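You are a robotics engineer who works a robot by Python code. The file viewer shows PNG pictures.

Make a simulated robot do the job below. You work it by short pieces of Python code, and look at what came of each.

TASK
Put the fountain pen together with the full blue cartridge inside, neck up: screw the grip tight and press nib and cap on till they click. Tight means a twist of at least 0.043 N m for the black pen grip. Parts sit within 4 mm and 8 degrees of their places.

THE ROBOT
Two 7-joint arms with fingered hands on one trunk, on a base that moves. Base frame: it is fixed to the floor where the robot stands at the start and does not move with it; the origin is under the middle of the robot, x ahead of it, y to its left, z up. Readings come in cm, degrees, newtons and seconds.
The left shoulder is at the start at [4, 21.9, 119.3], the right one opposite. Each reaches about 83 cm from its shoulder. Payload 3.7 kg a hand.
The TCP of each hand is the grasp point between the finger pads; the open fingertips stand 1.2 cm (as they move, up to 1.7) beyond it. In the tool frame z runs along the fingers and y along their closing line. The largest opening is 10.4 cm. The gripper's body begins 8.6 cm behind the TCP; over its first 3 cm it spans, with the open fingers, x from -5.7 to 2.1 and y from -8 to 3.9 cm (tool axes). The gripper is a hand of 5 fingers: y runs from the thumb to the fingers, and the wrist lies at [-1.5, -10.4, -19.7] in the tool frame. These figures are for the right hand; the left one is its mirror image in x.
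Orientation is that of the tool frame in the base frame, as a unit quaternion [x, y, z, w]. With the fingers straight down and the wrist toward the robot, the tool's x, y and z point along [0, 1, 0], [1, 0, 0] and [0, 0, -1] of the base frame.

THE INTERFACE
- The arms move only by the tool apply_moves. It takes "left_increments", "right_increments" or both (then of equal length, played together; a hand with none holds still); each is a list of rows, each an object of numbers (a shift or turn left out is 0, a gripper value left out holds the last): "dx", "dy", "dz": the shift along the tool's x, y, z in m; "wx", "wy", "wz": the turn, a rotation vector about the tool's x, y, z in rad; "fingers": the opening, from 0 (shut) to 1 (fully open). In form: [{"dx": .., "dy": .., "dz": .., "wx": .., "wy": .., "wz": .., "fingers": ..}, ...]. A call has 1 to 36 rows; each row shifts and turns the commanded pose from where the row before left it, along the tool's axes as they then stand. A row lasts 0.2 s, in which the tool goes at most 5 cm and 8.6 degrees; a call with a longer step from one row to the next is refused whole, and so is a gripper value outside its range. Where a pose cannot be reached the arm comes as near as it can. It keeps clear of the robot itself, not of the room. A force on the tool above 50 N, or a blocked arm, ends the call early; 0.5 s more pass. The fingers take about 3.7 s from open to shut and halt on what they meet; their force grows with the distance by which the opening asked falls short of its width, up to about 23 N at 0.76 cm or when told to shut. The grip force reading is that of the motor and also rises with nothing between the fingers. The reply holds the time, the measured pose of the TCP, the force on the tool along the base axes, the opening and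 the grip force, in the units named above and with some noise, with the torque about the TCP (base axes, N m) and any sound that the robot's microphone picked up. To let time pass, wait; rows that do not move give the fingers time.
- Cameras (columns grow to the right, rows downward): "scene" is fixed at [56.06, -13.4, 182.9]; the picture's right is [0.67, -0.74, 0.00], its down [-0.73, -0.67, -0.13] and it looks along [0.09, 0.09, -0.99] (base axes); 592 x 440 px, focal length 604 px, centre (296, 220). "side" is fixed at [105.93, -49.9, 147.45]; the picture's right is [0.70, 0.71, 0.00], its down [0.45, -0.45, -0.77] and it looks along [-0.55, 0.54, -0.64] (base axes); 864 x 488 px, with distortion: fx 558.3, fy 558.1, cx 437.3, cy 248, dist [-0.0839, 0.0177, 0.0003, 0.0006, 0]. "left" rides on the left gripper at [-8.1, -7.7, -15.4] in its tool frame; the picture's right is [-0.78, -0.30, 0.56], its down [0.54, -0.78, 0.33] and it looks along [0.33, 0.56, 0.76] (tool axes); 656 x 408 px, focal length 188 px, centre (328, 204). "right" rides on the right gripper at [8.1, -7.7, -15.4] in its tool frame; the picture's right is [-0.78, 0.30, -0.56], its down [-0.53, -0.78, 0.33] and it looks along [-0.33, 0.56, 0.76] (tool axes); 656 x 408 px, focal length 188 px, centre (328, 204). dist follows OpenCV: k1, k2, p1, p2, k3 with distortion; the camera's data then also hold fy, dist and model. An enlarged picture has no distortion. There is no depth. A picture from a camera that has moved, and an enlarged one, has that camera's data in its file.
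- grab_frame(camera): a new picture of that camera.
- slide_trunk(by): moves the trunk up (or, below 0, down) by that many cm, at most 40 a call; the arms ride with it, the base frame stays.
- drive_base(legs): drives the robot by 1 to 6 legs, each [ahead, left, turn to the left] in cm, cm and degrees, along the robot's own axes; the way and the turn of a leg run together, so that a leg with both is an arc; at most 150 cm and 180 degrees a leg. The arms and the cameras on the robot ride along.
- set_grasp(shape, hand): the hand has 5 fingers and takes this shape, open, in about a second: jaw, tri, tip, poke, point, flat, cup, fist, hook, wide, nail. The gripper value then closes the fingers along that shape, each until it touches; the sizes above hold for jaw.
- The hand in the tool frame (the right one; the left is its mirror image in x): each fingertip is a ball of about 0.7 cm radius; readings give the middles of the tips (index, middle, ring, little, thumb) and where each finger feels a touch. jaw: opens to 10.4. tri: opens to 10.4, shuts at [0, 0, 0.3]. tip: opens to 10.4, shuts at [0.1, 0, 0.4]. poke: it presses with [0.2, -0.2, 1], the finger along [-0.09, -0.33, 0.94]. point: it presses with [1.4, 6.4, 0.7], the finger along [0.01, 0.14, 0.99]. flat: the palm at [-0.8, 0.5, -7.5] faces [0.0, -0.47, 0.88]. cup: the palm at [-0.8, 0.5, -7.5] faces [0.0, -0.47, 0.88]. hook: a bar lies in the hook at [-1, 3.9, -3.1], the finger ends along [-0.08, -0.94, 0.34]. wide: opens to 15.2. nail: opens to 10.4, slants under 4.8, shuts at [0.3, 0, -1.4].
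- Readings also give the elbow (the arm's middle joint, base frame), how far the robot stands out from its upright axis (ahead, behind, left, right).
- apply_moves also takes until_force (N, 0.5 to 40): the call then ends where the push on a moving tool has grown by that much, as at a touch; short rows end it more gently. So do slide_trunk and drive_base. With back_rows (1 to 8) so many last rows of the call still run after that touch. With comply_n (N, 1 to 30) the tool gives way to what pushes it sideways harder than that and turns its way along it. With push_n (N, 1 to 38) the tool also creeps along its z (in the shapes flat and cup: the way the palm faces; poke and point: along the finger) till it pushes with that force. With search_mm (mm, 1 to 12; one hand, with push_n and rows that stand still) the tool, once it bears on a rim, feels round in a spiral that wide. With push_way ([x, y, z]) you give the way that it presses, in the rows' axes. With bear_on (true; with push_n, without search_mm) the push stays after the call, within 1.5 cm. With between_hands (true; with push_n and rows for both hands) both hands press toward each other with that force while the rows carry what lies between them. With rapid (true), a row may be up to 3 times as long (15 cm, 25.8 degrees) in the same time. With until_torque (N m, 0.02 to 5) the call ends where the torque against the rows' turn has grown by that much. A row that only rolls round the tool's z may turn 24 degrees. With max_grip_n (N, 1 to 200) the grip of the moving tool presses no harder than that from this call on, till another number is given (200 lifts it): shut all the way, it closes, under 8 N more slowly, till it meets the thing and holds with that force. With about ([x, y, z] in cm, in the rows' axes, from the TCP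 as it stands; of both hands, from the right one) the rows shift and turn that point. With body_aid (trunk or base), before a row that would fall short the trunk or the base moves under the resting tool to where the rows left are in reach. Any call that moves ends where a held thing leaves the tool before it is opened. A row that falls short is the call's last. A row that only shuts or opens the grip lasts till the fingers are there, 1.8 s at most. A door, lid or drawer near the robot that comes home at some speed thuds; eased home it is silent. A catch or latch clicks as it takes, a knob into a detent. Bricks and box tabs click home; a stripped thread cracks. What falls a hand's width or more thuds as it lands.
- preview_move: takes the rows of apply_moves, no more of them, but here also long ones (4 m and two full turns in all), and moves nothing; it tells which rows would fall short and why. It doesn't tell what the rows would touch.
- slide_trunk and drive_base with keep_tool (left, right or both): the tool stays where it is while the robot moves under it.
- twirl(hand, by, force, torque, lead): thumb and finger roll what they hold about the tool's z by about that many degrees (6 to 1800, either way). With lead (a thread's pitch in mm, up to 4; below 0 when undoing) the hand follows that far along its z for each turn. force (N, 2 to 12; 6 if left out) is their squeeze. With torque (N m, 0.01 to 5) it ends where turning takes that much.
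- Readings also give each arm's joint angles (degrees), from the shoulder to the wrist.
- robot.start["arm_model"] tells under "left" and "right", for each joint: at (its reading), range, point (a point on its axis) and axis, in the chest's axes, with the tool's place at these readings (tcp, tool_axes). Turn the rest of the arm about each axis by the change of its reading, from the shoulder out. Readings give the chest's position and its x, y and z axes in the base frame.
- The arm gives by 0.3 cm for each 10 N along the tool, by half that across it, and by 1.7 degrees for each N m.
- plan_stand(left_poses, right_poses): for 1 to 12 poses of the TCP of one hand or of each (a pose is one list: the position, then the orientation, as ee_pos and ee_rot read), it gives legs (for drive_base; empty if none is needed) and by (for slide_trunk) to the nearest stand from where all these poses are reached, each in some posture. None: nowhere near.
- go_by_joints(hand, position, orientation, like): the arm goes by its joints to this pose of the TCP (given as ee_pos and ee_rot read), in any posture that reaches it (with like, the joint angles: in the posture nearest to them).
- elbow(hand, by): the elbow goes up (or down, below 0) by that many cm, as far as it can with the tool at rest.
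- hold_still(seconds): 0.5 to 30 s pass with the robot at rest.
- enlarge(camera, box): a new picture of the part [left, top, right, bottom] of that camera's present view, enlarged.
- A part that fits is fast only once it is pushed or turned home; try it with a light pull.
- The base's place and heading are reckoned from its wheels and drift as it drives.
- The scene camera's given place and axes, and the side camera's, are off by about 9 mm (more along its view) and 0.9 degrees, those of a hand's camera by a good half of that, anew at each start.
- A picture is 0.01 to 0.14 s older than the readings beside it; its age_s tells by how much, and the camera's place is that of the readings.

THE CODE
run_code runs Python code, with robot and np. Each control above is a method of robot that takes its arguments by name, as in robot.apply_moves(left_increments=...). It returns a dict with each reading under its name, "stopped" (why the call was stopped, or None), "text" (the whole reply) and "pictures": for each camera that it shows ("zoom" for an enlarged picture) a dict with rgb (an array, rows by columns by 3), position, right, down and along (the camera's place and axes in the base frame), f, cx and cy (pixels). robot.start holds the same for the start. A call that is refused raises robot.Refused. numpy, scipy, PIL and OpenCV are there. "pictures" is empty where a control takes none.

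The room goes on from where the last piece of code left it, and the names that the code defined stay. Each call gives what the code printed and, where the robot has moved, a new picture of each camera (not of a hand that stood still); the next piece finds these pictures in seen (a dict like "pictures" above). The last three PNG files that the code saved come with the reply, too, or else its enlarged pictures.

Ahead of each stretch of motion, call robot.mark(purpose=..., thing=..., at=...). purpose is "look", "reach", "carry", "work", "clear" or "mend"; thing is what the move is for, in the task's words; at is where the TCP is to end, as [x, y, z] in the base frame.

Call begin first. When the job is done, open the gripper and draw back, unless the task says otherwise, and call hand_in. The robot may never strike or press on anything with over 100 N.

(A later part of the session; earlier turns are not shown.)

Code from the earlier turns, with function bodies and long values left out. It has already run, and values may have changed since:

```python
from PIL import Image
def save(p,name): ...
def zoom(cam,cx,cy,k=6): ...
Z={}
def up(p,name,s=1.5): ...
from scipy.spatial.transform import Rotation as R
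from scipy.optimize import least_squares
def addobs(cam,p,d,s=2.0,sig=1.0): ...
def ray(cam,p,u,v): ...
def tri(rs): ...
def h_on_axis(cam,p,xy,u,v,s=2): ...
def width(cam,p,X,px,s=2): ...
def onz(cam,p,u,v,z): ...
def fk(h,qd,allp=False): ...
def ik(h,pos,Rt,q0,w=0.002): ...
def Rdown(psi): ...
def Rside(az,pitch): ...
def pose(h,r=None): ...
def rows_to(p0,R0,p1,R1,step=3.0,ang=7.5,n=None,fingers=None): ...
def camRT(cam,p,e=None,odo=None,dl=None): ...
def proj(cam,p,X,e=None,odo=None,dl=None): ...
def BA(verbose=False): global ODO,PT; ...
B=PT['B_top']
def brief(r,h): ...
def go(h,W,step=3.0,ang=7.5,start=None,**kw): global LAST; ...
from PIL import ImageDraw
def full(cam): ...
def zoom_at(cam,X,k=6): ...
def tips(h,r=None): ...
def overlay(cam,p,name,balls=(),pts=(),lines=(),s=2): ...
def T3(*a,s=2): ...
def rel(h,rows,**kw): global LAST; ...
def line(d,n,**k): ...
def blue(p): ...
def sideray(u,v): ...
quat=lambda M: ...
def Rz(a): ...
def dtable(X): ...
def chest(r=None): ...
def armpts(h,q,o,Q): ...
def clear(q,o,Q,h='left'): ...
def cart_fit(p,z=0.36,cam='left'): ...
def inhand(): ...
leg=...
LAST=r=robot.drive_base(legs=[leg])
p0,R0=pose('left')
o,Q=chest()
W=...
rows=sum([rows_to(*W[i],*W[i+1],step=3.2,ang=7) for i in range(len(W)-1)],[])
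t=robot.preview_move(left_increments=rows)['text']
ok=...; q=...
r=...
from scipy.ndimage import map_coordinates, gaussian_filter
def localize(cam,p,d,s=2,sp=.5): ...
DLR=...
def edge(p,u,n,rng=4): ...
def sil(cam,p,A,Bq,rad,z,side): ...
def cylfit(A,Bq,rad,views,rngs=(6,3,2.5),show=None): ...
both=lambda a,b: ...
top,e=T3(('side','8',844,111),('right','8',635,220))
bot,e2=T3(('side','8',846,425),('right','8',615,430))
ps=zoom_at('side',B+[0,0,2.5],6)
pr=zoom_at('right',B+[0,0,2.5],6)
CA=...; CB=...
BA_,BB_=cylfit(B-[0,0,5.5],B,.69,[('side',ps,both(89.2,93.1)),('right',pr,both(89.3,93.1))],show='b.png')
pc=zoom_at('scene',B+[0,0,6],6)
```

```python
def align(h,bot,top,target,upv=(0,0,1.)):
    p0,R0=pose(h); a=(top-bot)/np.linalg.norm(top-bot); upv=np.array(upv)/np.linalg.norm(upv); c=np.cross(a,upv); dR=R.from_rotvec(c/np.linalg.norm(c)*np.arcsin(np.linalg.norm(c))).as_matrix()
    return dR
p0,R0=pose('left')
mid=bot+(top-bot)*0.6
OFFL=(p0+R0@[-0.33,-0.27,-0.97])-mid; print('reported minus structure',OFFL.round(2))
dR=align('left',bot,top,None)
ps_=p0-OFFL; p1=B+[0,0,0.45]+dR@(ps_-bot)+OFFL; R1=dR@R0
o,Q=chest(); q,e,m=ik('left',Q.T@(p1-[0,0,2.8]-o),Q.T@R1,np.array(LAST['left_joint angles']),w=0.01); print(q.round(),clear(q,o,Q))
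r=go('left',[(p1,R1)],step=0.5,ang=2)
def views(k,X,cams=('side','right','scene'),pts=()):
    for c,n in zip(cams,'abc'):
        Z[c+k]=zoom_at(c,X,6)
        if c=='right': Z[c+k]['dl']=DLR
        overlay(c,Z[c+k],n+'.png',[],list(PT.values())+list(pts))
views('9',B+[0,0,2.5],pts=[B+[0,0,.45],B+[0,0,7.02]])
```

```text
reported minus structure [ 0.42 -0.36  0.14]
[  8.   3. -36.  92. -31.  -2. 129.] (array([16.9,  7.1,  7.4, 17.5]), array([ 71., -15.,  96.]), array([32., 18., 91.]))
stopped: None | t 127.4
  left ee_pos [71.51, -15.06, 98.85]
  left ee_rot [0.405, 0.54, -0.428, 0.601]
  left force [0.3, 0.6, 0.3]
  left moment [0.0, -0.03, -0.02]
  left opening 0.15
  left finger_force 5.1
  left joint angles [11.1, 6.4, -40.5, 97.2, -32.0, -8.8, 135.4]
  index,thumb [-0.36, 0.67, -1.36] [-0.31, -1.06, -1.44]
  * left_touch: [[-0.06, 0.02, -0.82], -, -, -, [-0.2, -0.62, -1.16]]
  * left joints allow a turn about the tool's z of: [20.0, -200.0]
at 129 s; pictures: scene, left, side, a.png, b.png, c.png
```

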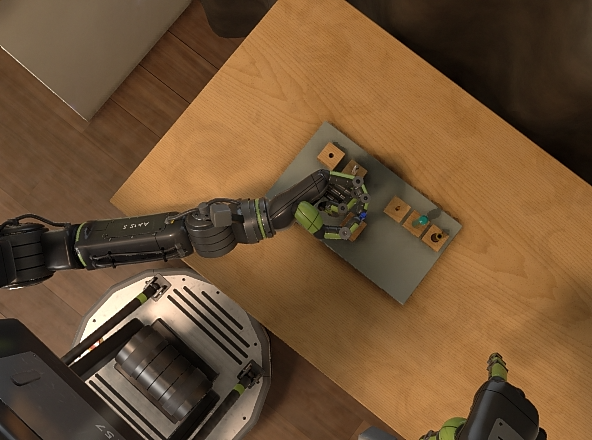

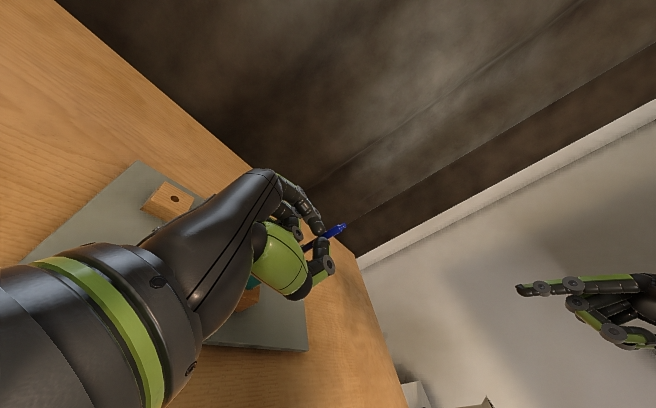

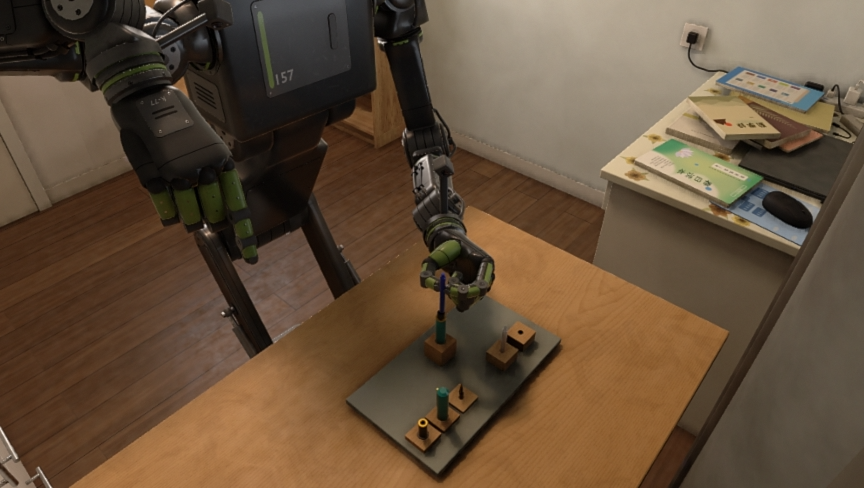

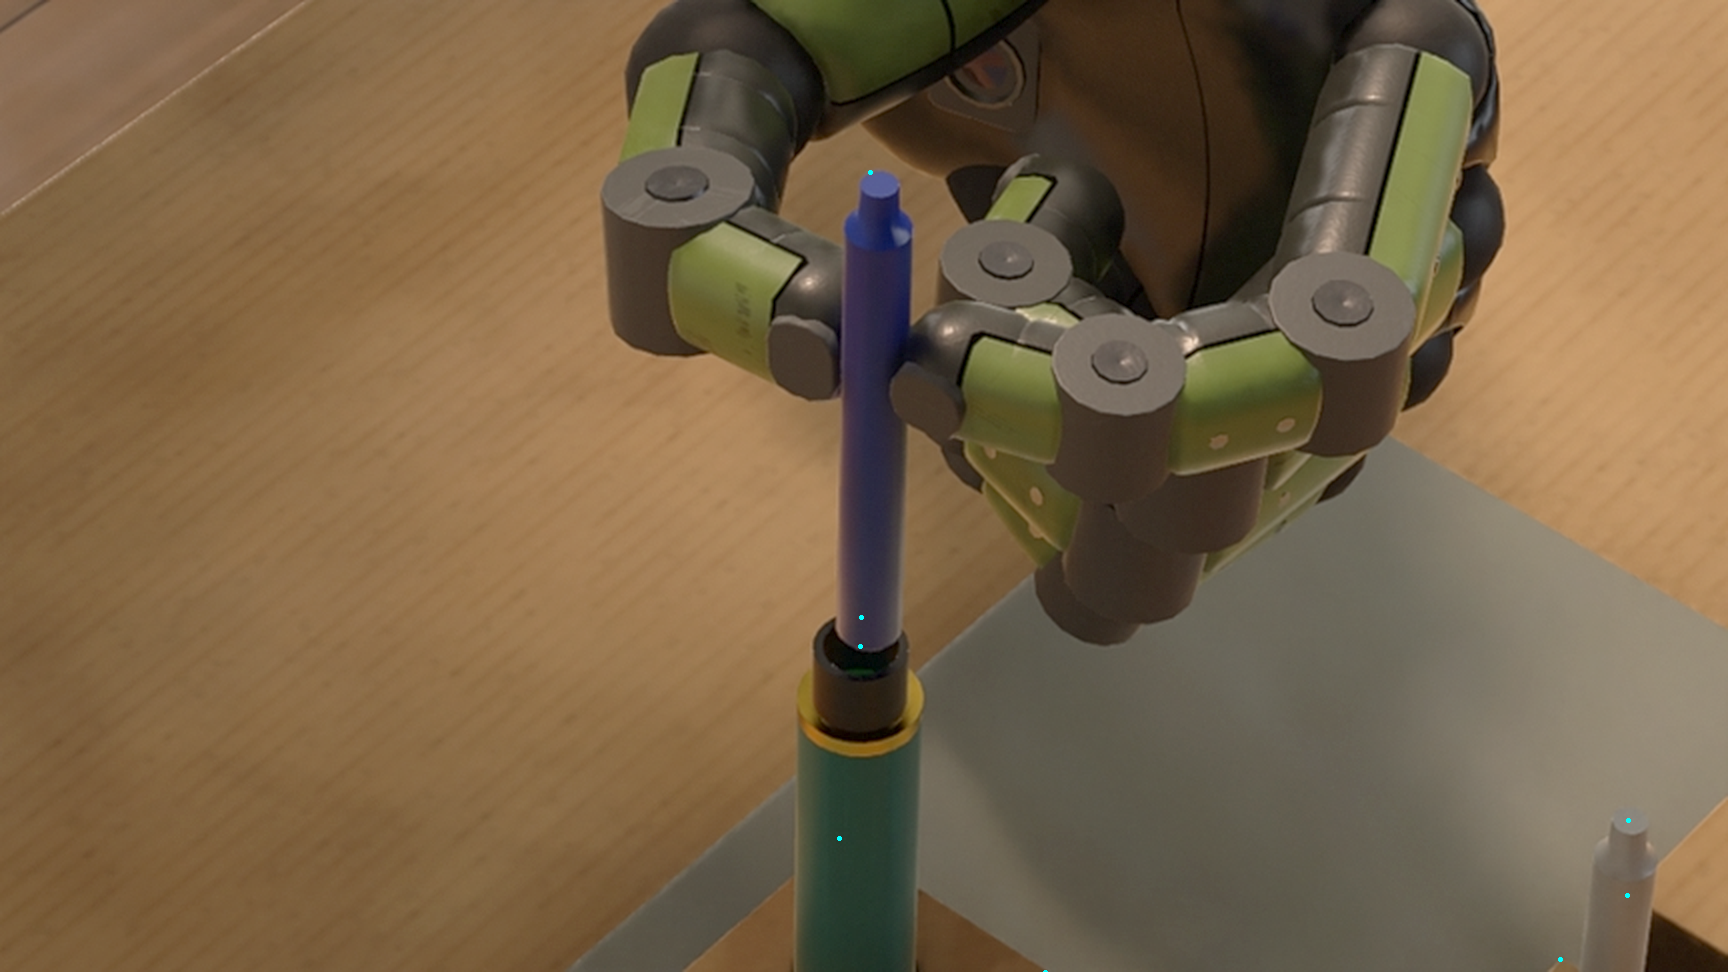

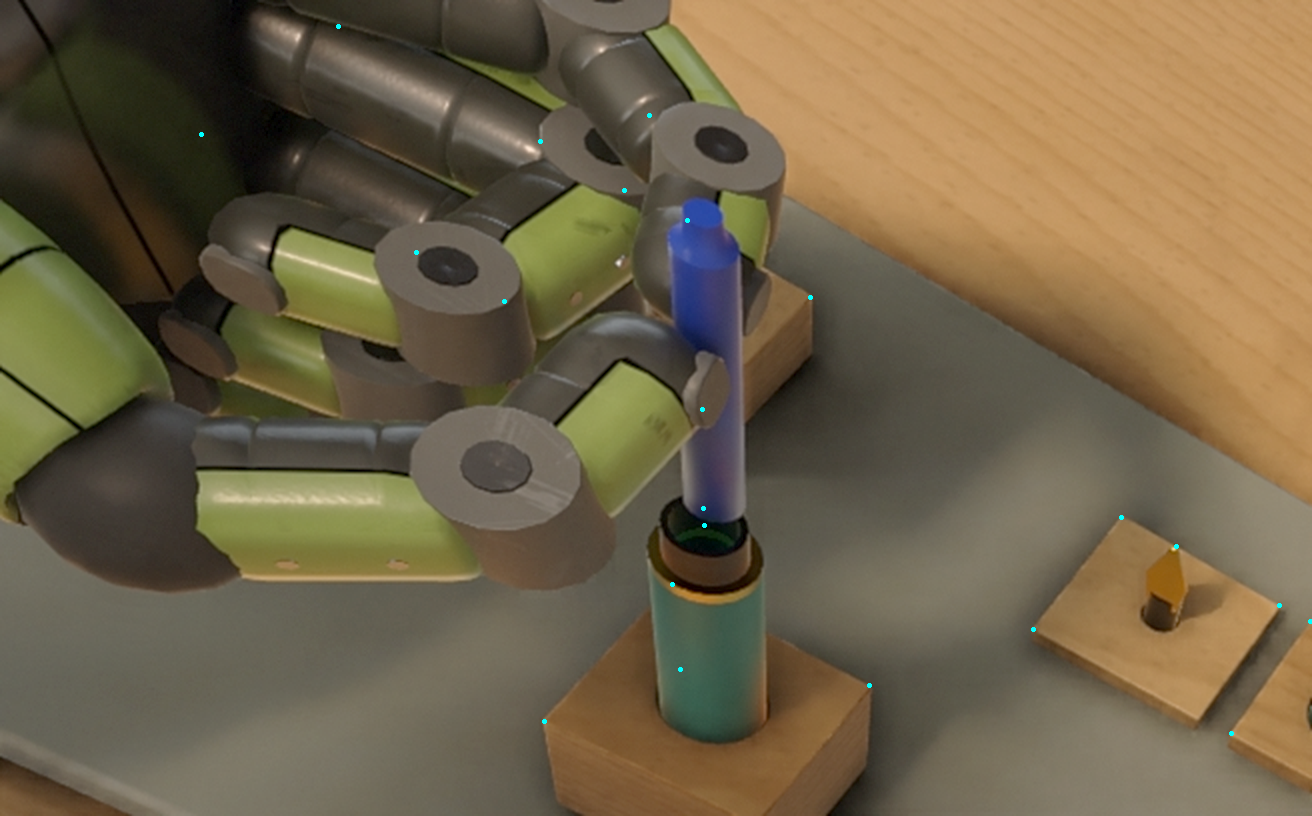

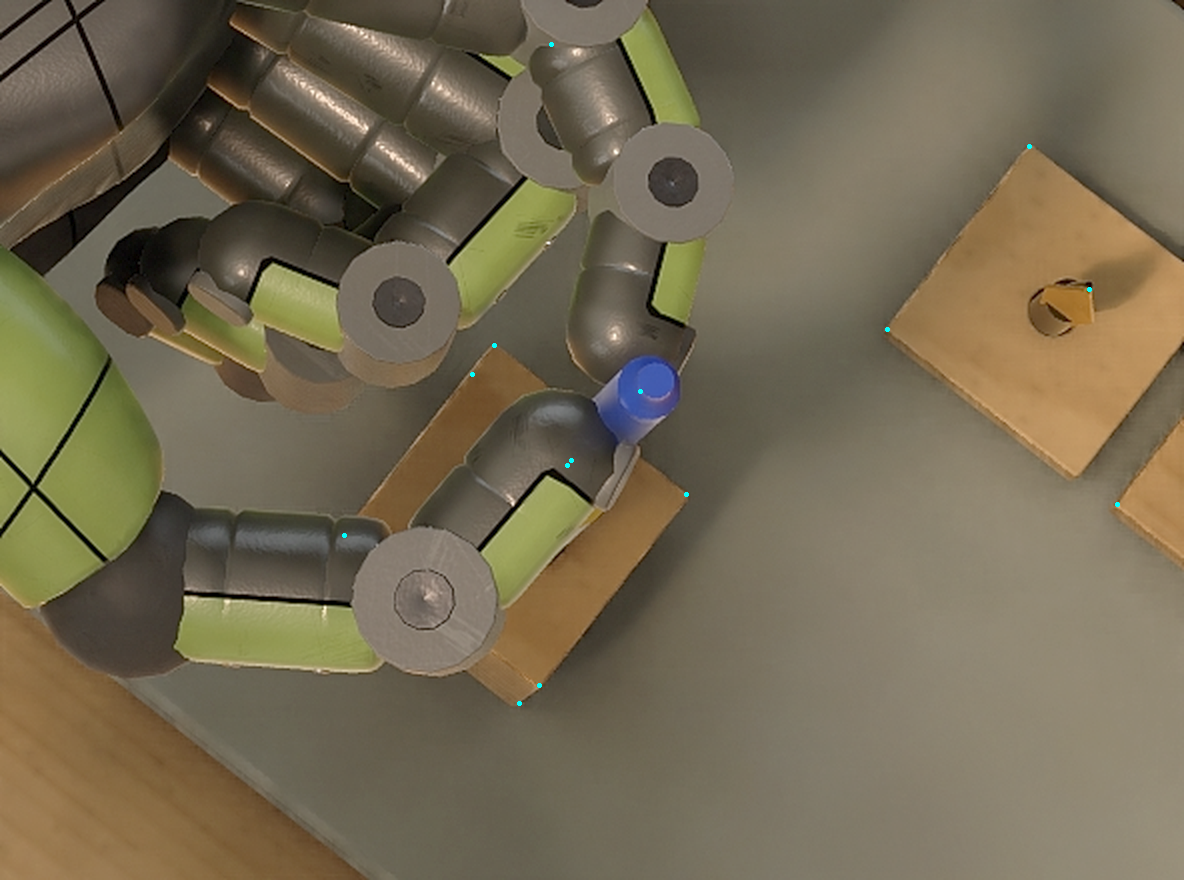

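```python
top,e=T3(('side','9',880,185),('right','9',702,213),('scene','9',656,380)); bot,e2=T3(('side','9',869,629),('right','9',714,501)); print(top-B,e,bot-B,e2)
def wmove(h,segs,**kw):
    Rr=pose(h)[1]; rows=[]
    for sg in segs: rows+=line(Rr.T@np.array(sg[0],float),sg[1],**(sg[2] if len(sg)>2 else {}))
    return rel(h,rows,**kw)
d=B-bot
r=wmove('left',[([d[0],d[1],-0.25],2)])
views('10',B+[0,0,2.5],cams=('side','right'),pts=[B+[0,0,.2],B+[0,0,6.77]])
```

```text
[ 0.20508225 -0.04143631  7.0131578 ] [0.009, 0.009, 0.005] [ 0.18350008 -0.03435371  0.44671365] [0.019, 0.019]
stopped: None | t 131.4
  left ee_pos [71.27, -14.87, 98.63]
  left ee_rot [0.405, 0.54, -0.428, 0.601]
  left force [-0.2, 0.4, -0.5]
  left moment [0.02, 0.01, 0.0]
  left opening 0.15
  left finger_force 5.1
  left joint angles [10.3, 6.3, -40.3, 97.5, -32.2, -8.5, 135.1]
  index,thumb [-0.36, 0.67, -1.36] [-0.31, -1.06, -1.44]
  * left_touch: [[-0.14, -0.01, -0.93], -, -, -, [-0.27, -0.61, -1.2]]
  * left joints allow a turn about the tool's z of: [20.0, -200.0]
at 132 s; pictures: scene, side, a.png, b.png
```

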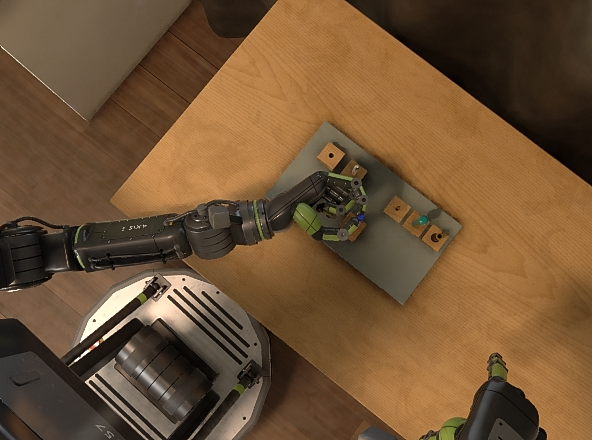

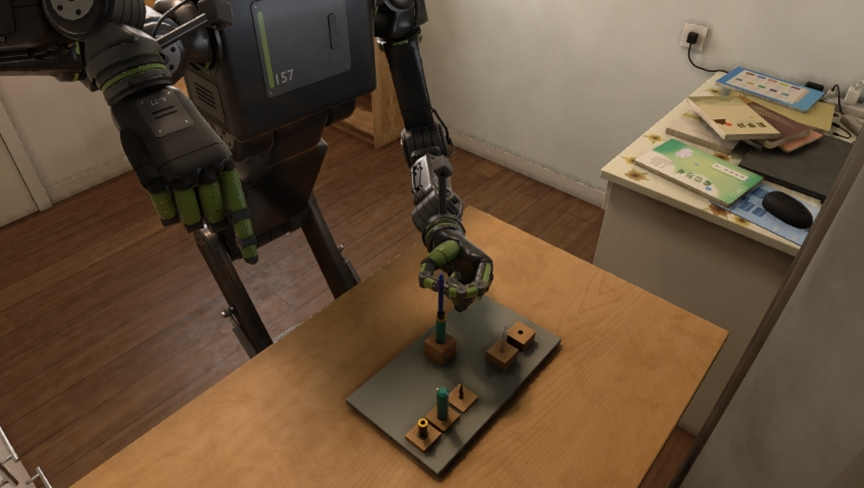

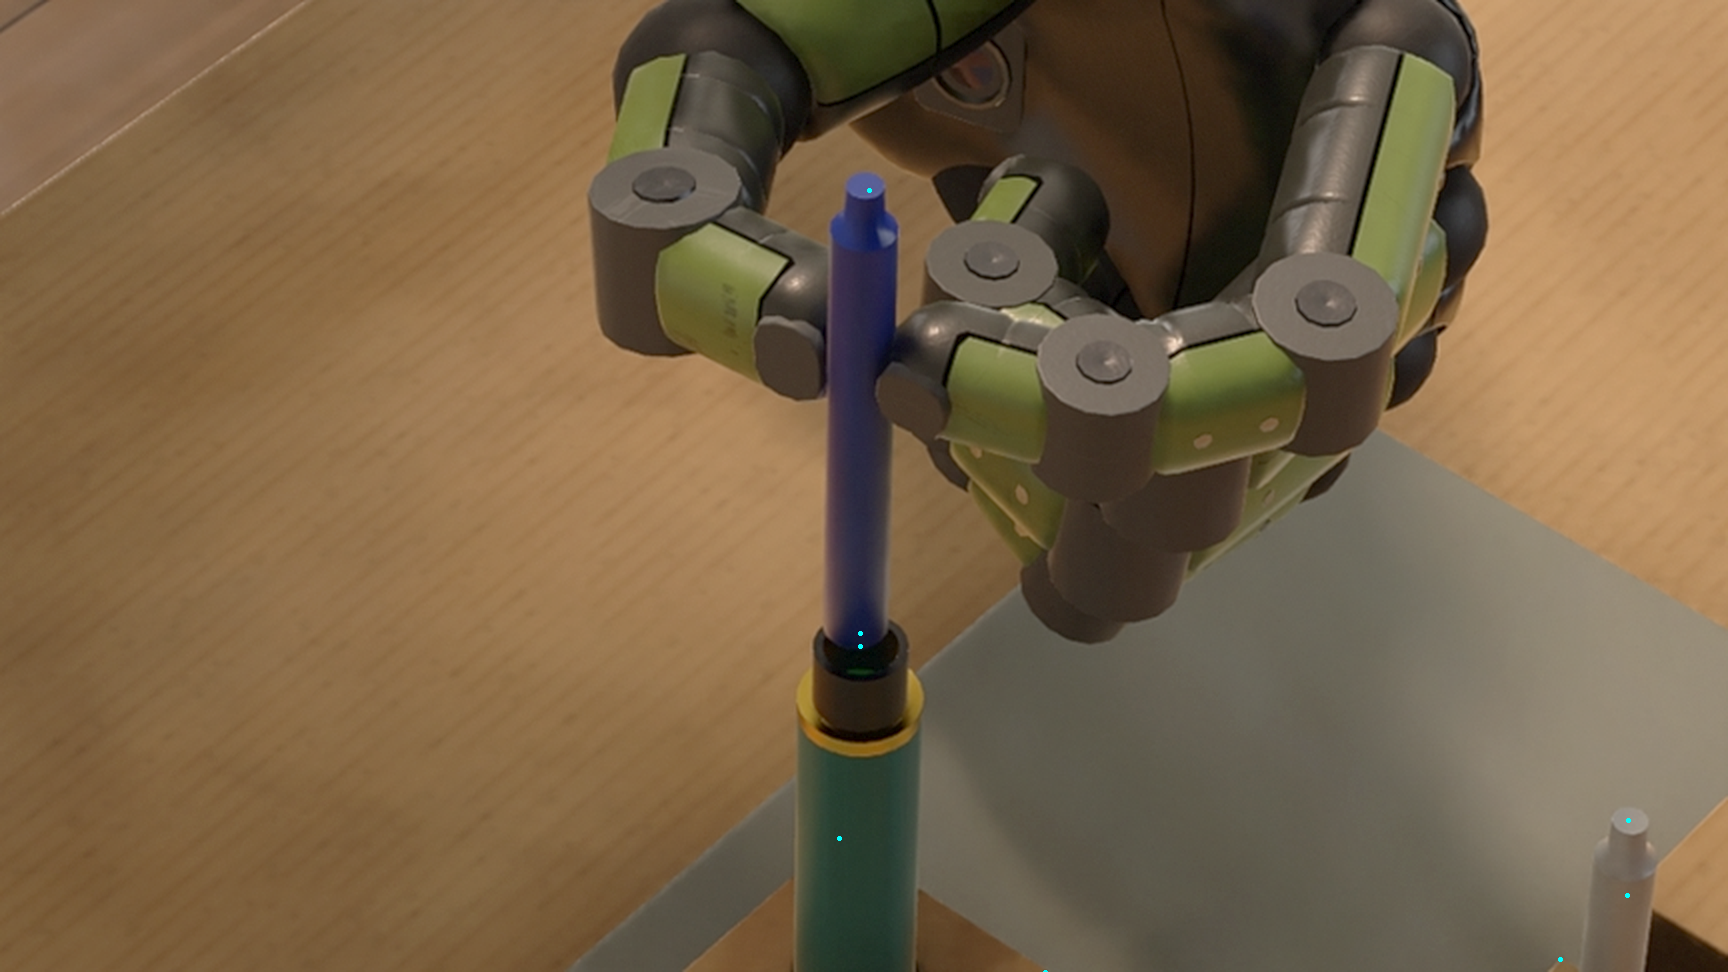

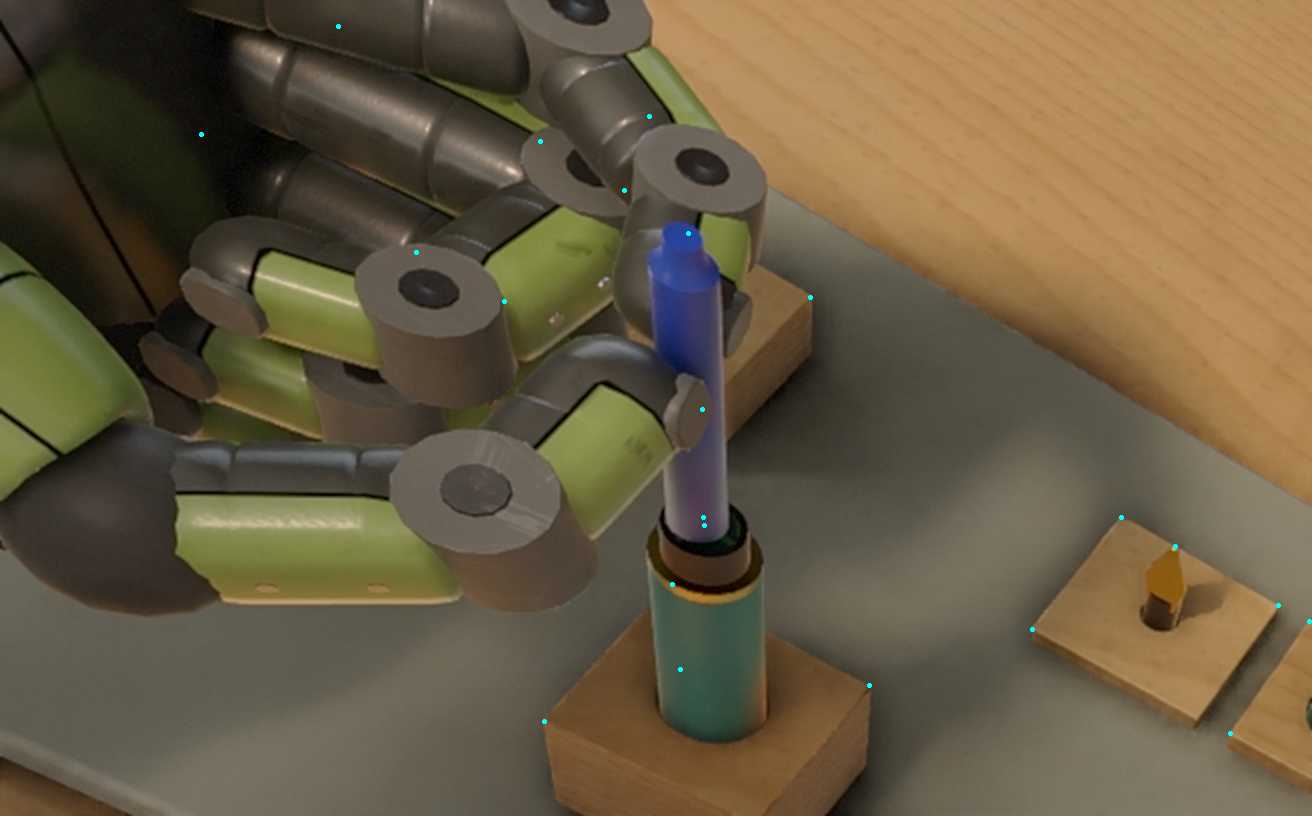

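```python
bot,e2=T3(('side','10',856,628),('right','10',697,521)); print(bot-B,e2)
d=(B-bot)*0.8
r=wmove('left',[([d[0],d[1],-0.05],1),([0,0,-0.45],4)],until_force=2)
views('11',B+[0,0,2.5],cams=('side','right'),pts=[B+[0,0,6.27]])
```

```text
[-0.09907039  0.02836112  0.19168749] [0.0, 0.0]
stopped: None | t 135.4
  left ee_pos [71.29, -15.06, 98.08]
  left ee_rot [0.405, 0.54, -0.428, 0.601]
  left force [0.2, 0.5, -0.2]
  left moment [-0.01, 0.02, -0.03]
  left opening 0.15
  left finger_force 5.2
  left joint angles [10.0, 5.5, -39.7, 96.3, -32.7, -7.4, 134.8]
  index,thumb [-0.36, 0.67, -1.36] [-0.31, -1.06, -1.44]
  * left_touch: [[-0.06, 0.01, -0.88], -, -, -, [-0.19, -0.62, -1.24]]
  * left joints allow a turn about the tool's z of: [20.0, -200.0]
at 136 s; pictures: scene, left, side, a.png, b.png
```

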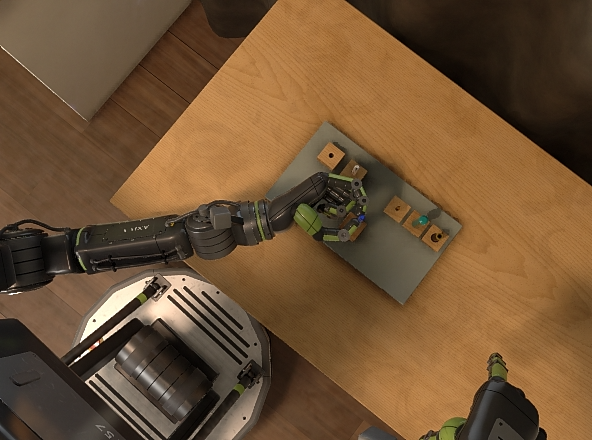

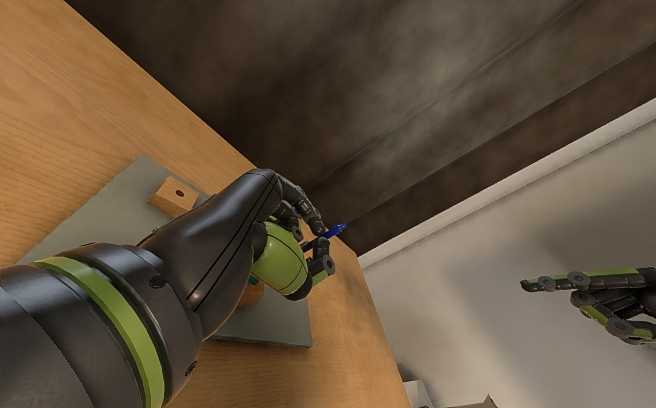

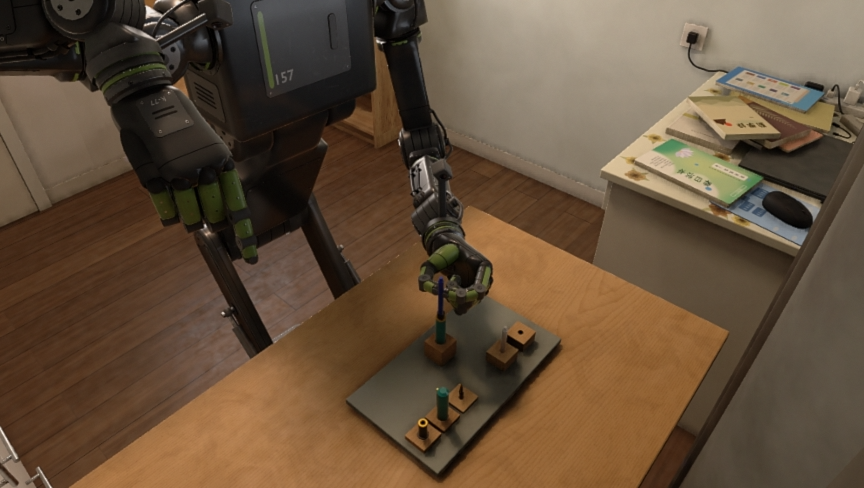

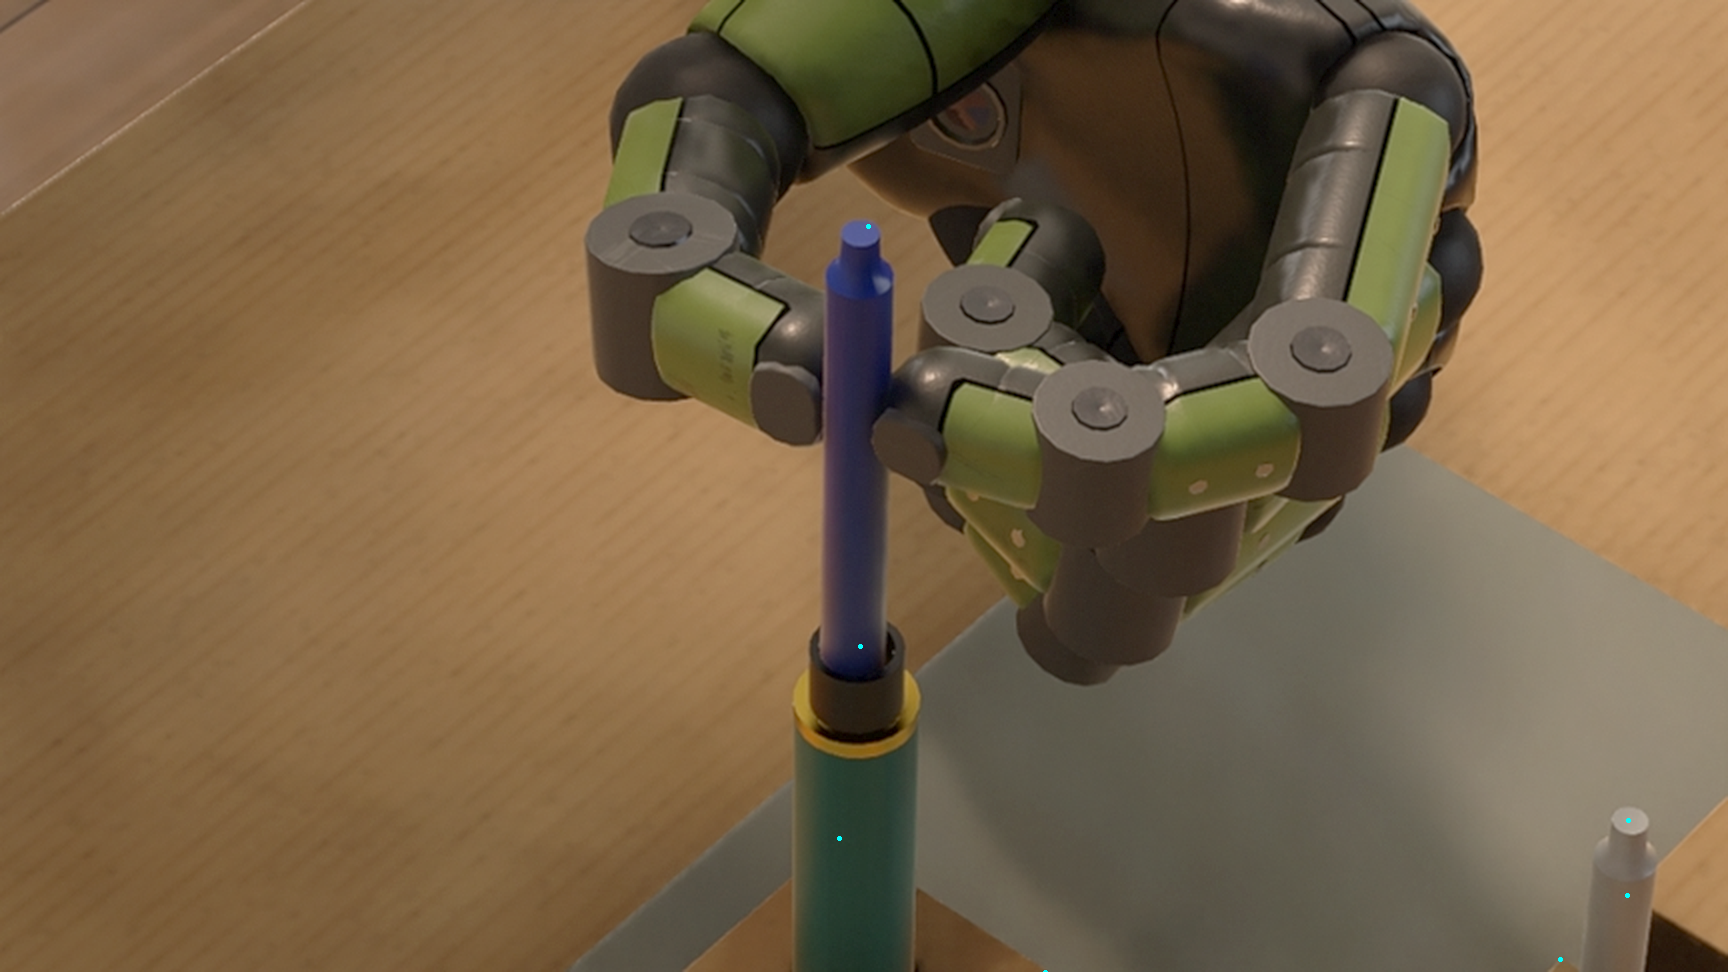

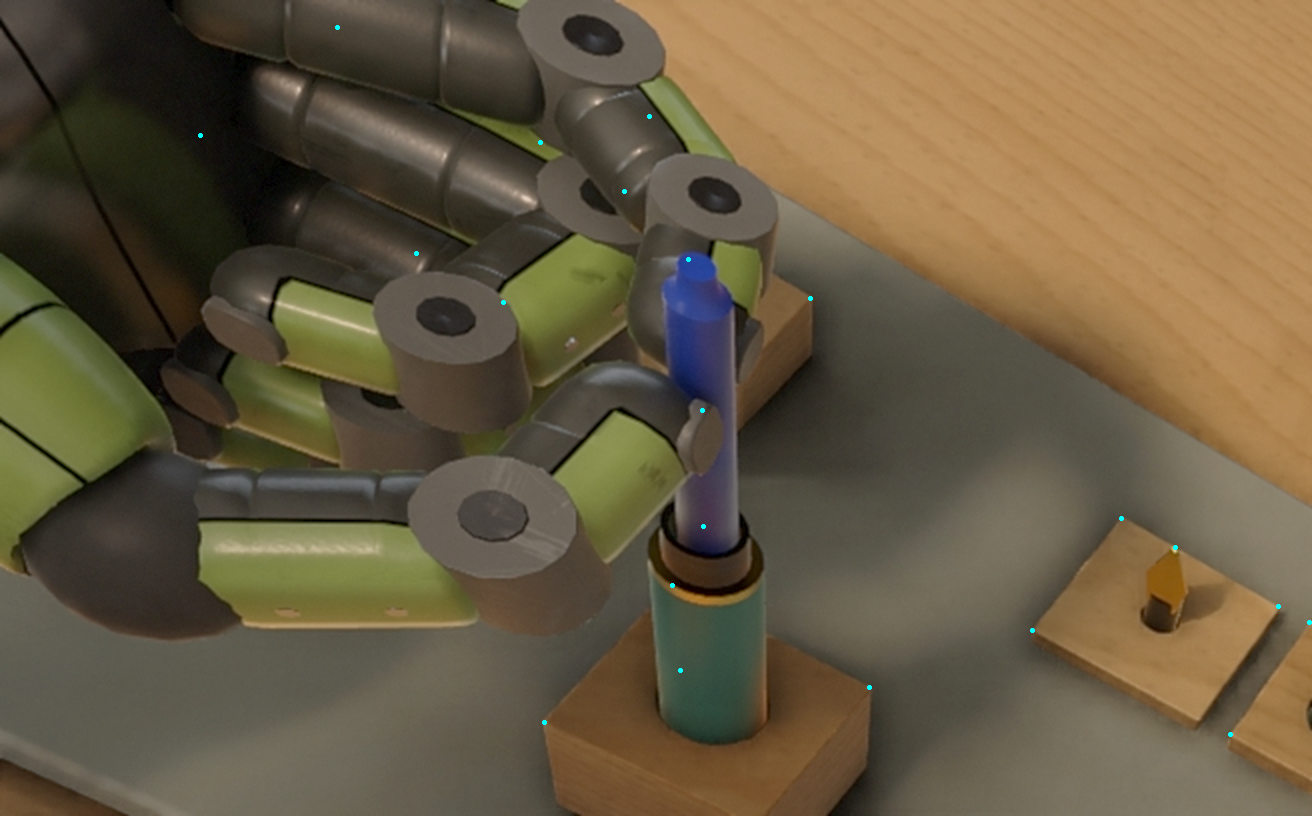

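```python
r=wmove('left',[([0,0.1,-0.6],3),([0,0,-1.7],6)],until_force=2.5); print(r['left_elbow'])
views('12',B+[0,0,1.5],cams=('side','right'))
```

```text
stopped: None | t 140.6
  left ee_pos [71.39, -14.83, 95.73]
  left ee_rot [0.405, 0.54, -0.428, 0.601]
  left force [-0.4, 0.1, -1.0]
  left moment [-0.02, 0.04, 0.0]
  left opening 0.15
  left finger_force 5.0
  left joint angles [7.7, 3.5, -36.6, 92.3, -34.0, -1.9, 133.3]
  index,thumb [-0.36, 0.67, -1.36] [-0.31, -1.06, -1.44]
  * left_touch: [[-0.03, -0.02, -0.92], -, -, -, [-0.17, -0.57, -1.2]]
  * left joints allow a turn about the tool's z of: [10.0, -200.0]
[31.44, 17.75, 90.91]
at 141 s; pictures: scene, left, side, a.png, b.png
```

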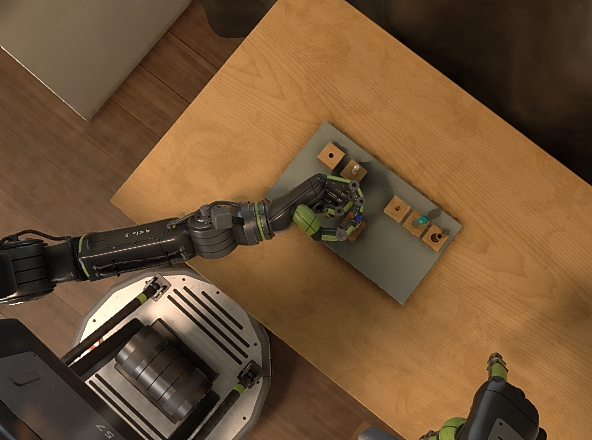

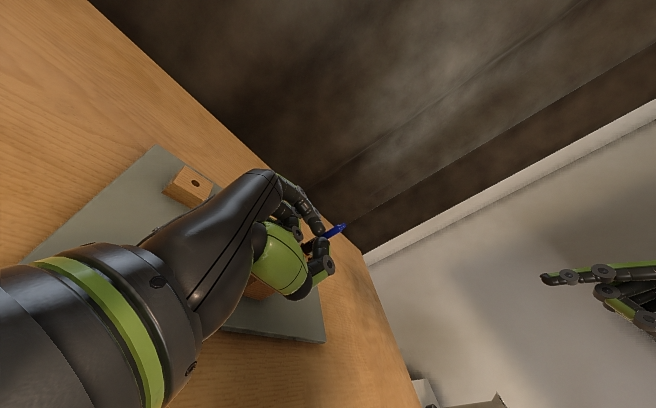

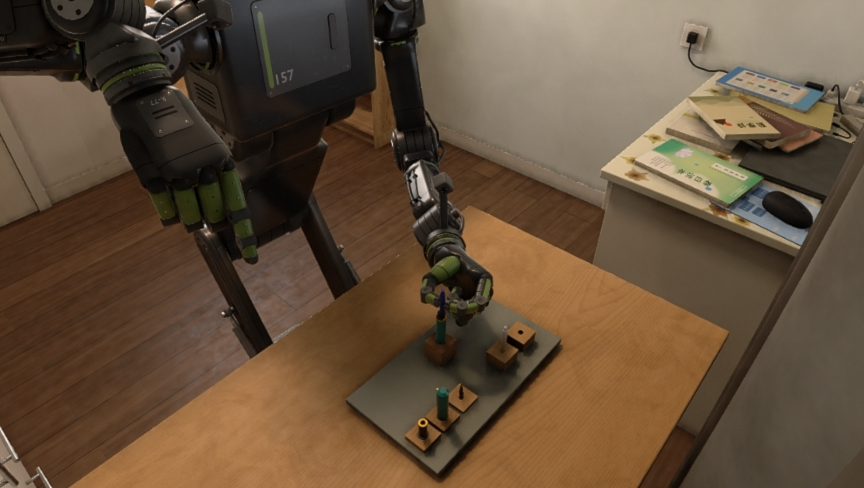

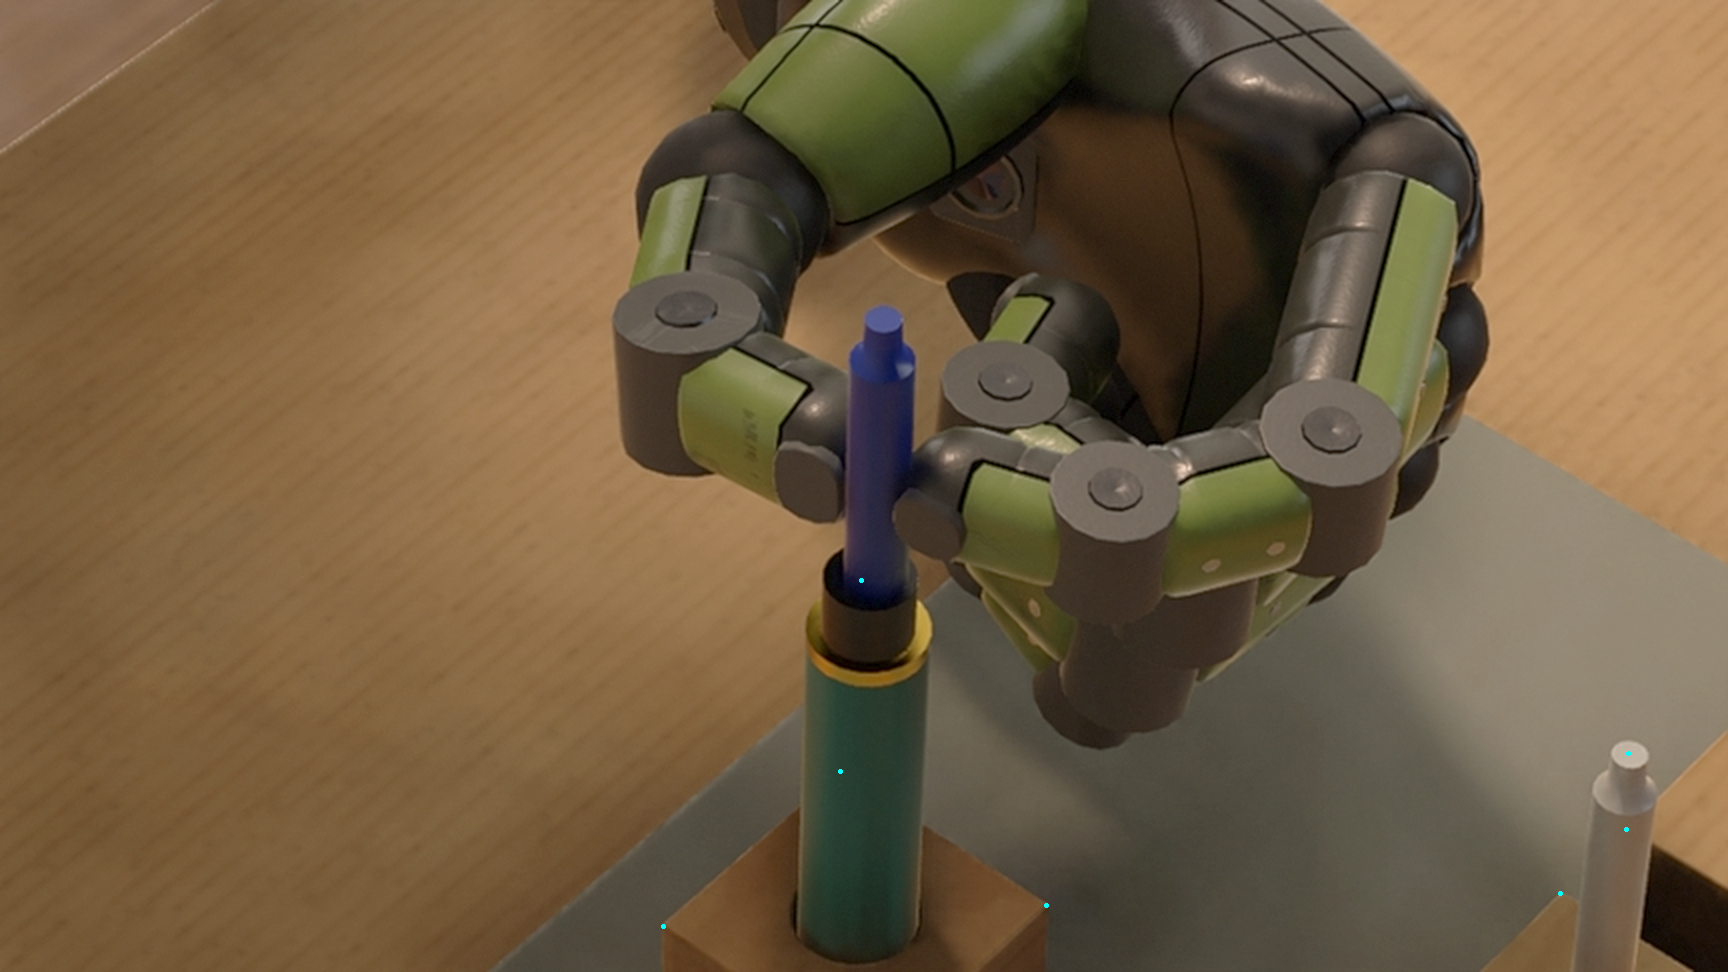

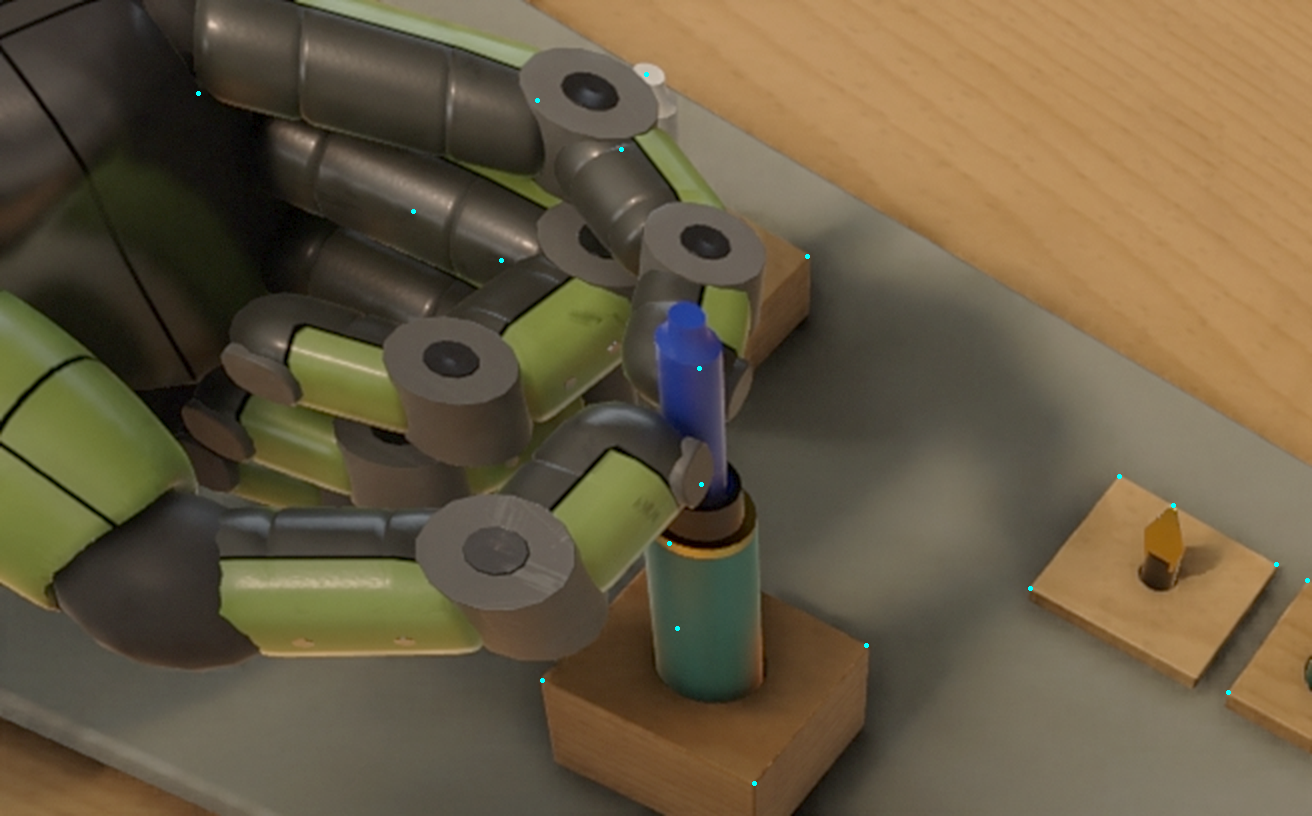

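```python
robot.mark(purpose='clear',thing='blue cartridge',at=LAST['left_ee_pos'])
r=rel('left',[dict(fingers=0.13),dict(fingers=0.27),{}])
views('13',B+[0,0,0],cams=('side','right','scene'))
```

```text
stopped: None | t 143.2
  left ee_pos [71.38, -14.84, 95.76]
  left ee_rot [0.405, 0.54, -0.428, 0.601]
  left force [-1.0, -0.4, 0.0]
  left moment [0.01, 0.0, 0.0]
  left opening 2.73
  left finger_force 0.1
  left joint angles [7.7, 3.5, -36.7, 92.4, -34.0, -1.9, 133.3]
  index,thumb [-0.2, 2.07, -1.35] [-0.27, -2.21, -1.45]
  * left_mean force: [0.28, 0.11, -0.13]
  * right_mean force: [-0.06, -0.09, 0.11]
  * left joints allow a turn about the tool's z of: [10.0, -200.0]
at 145 s; pictures: scene, left, side, a.png, b.png, c.png
```

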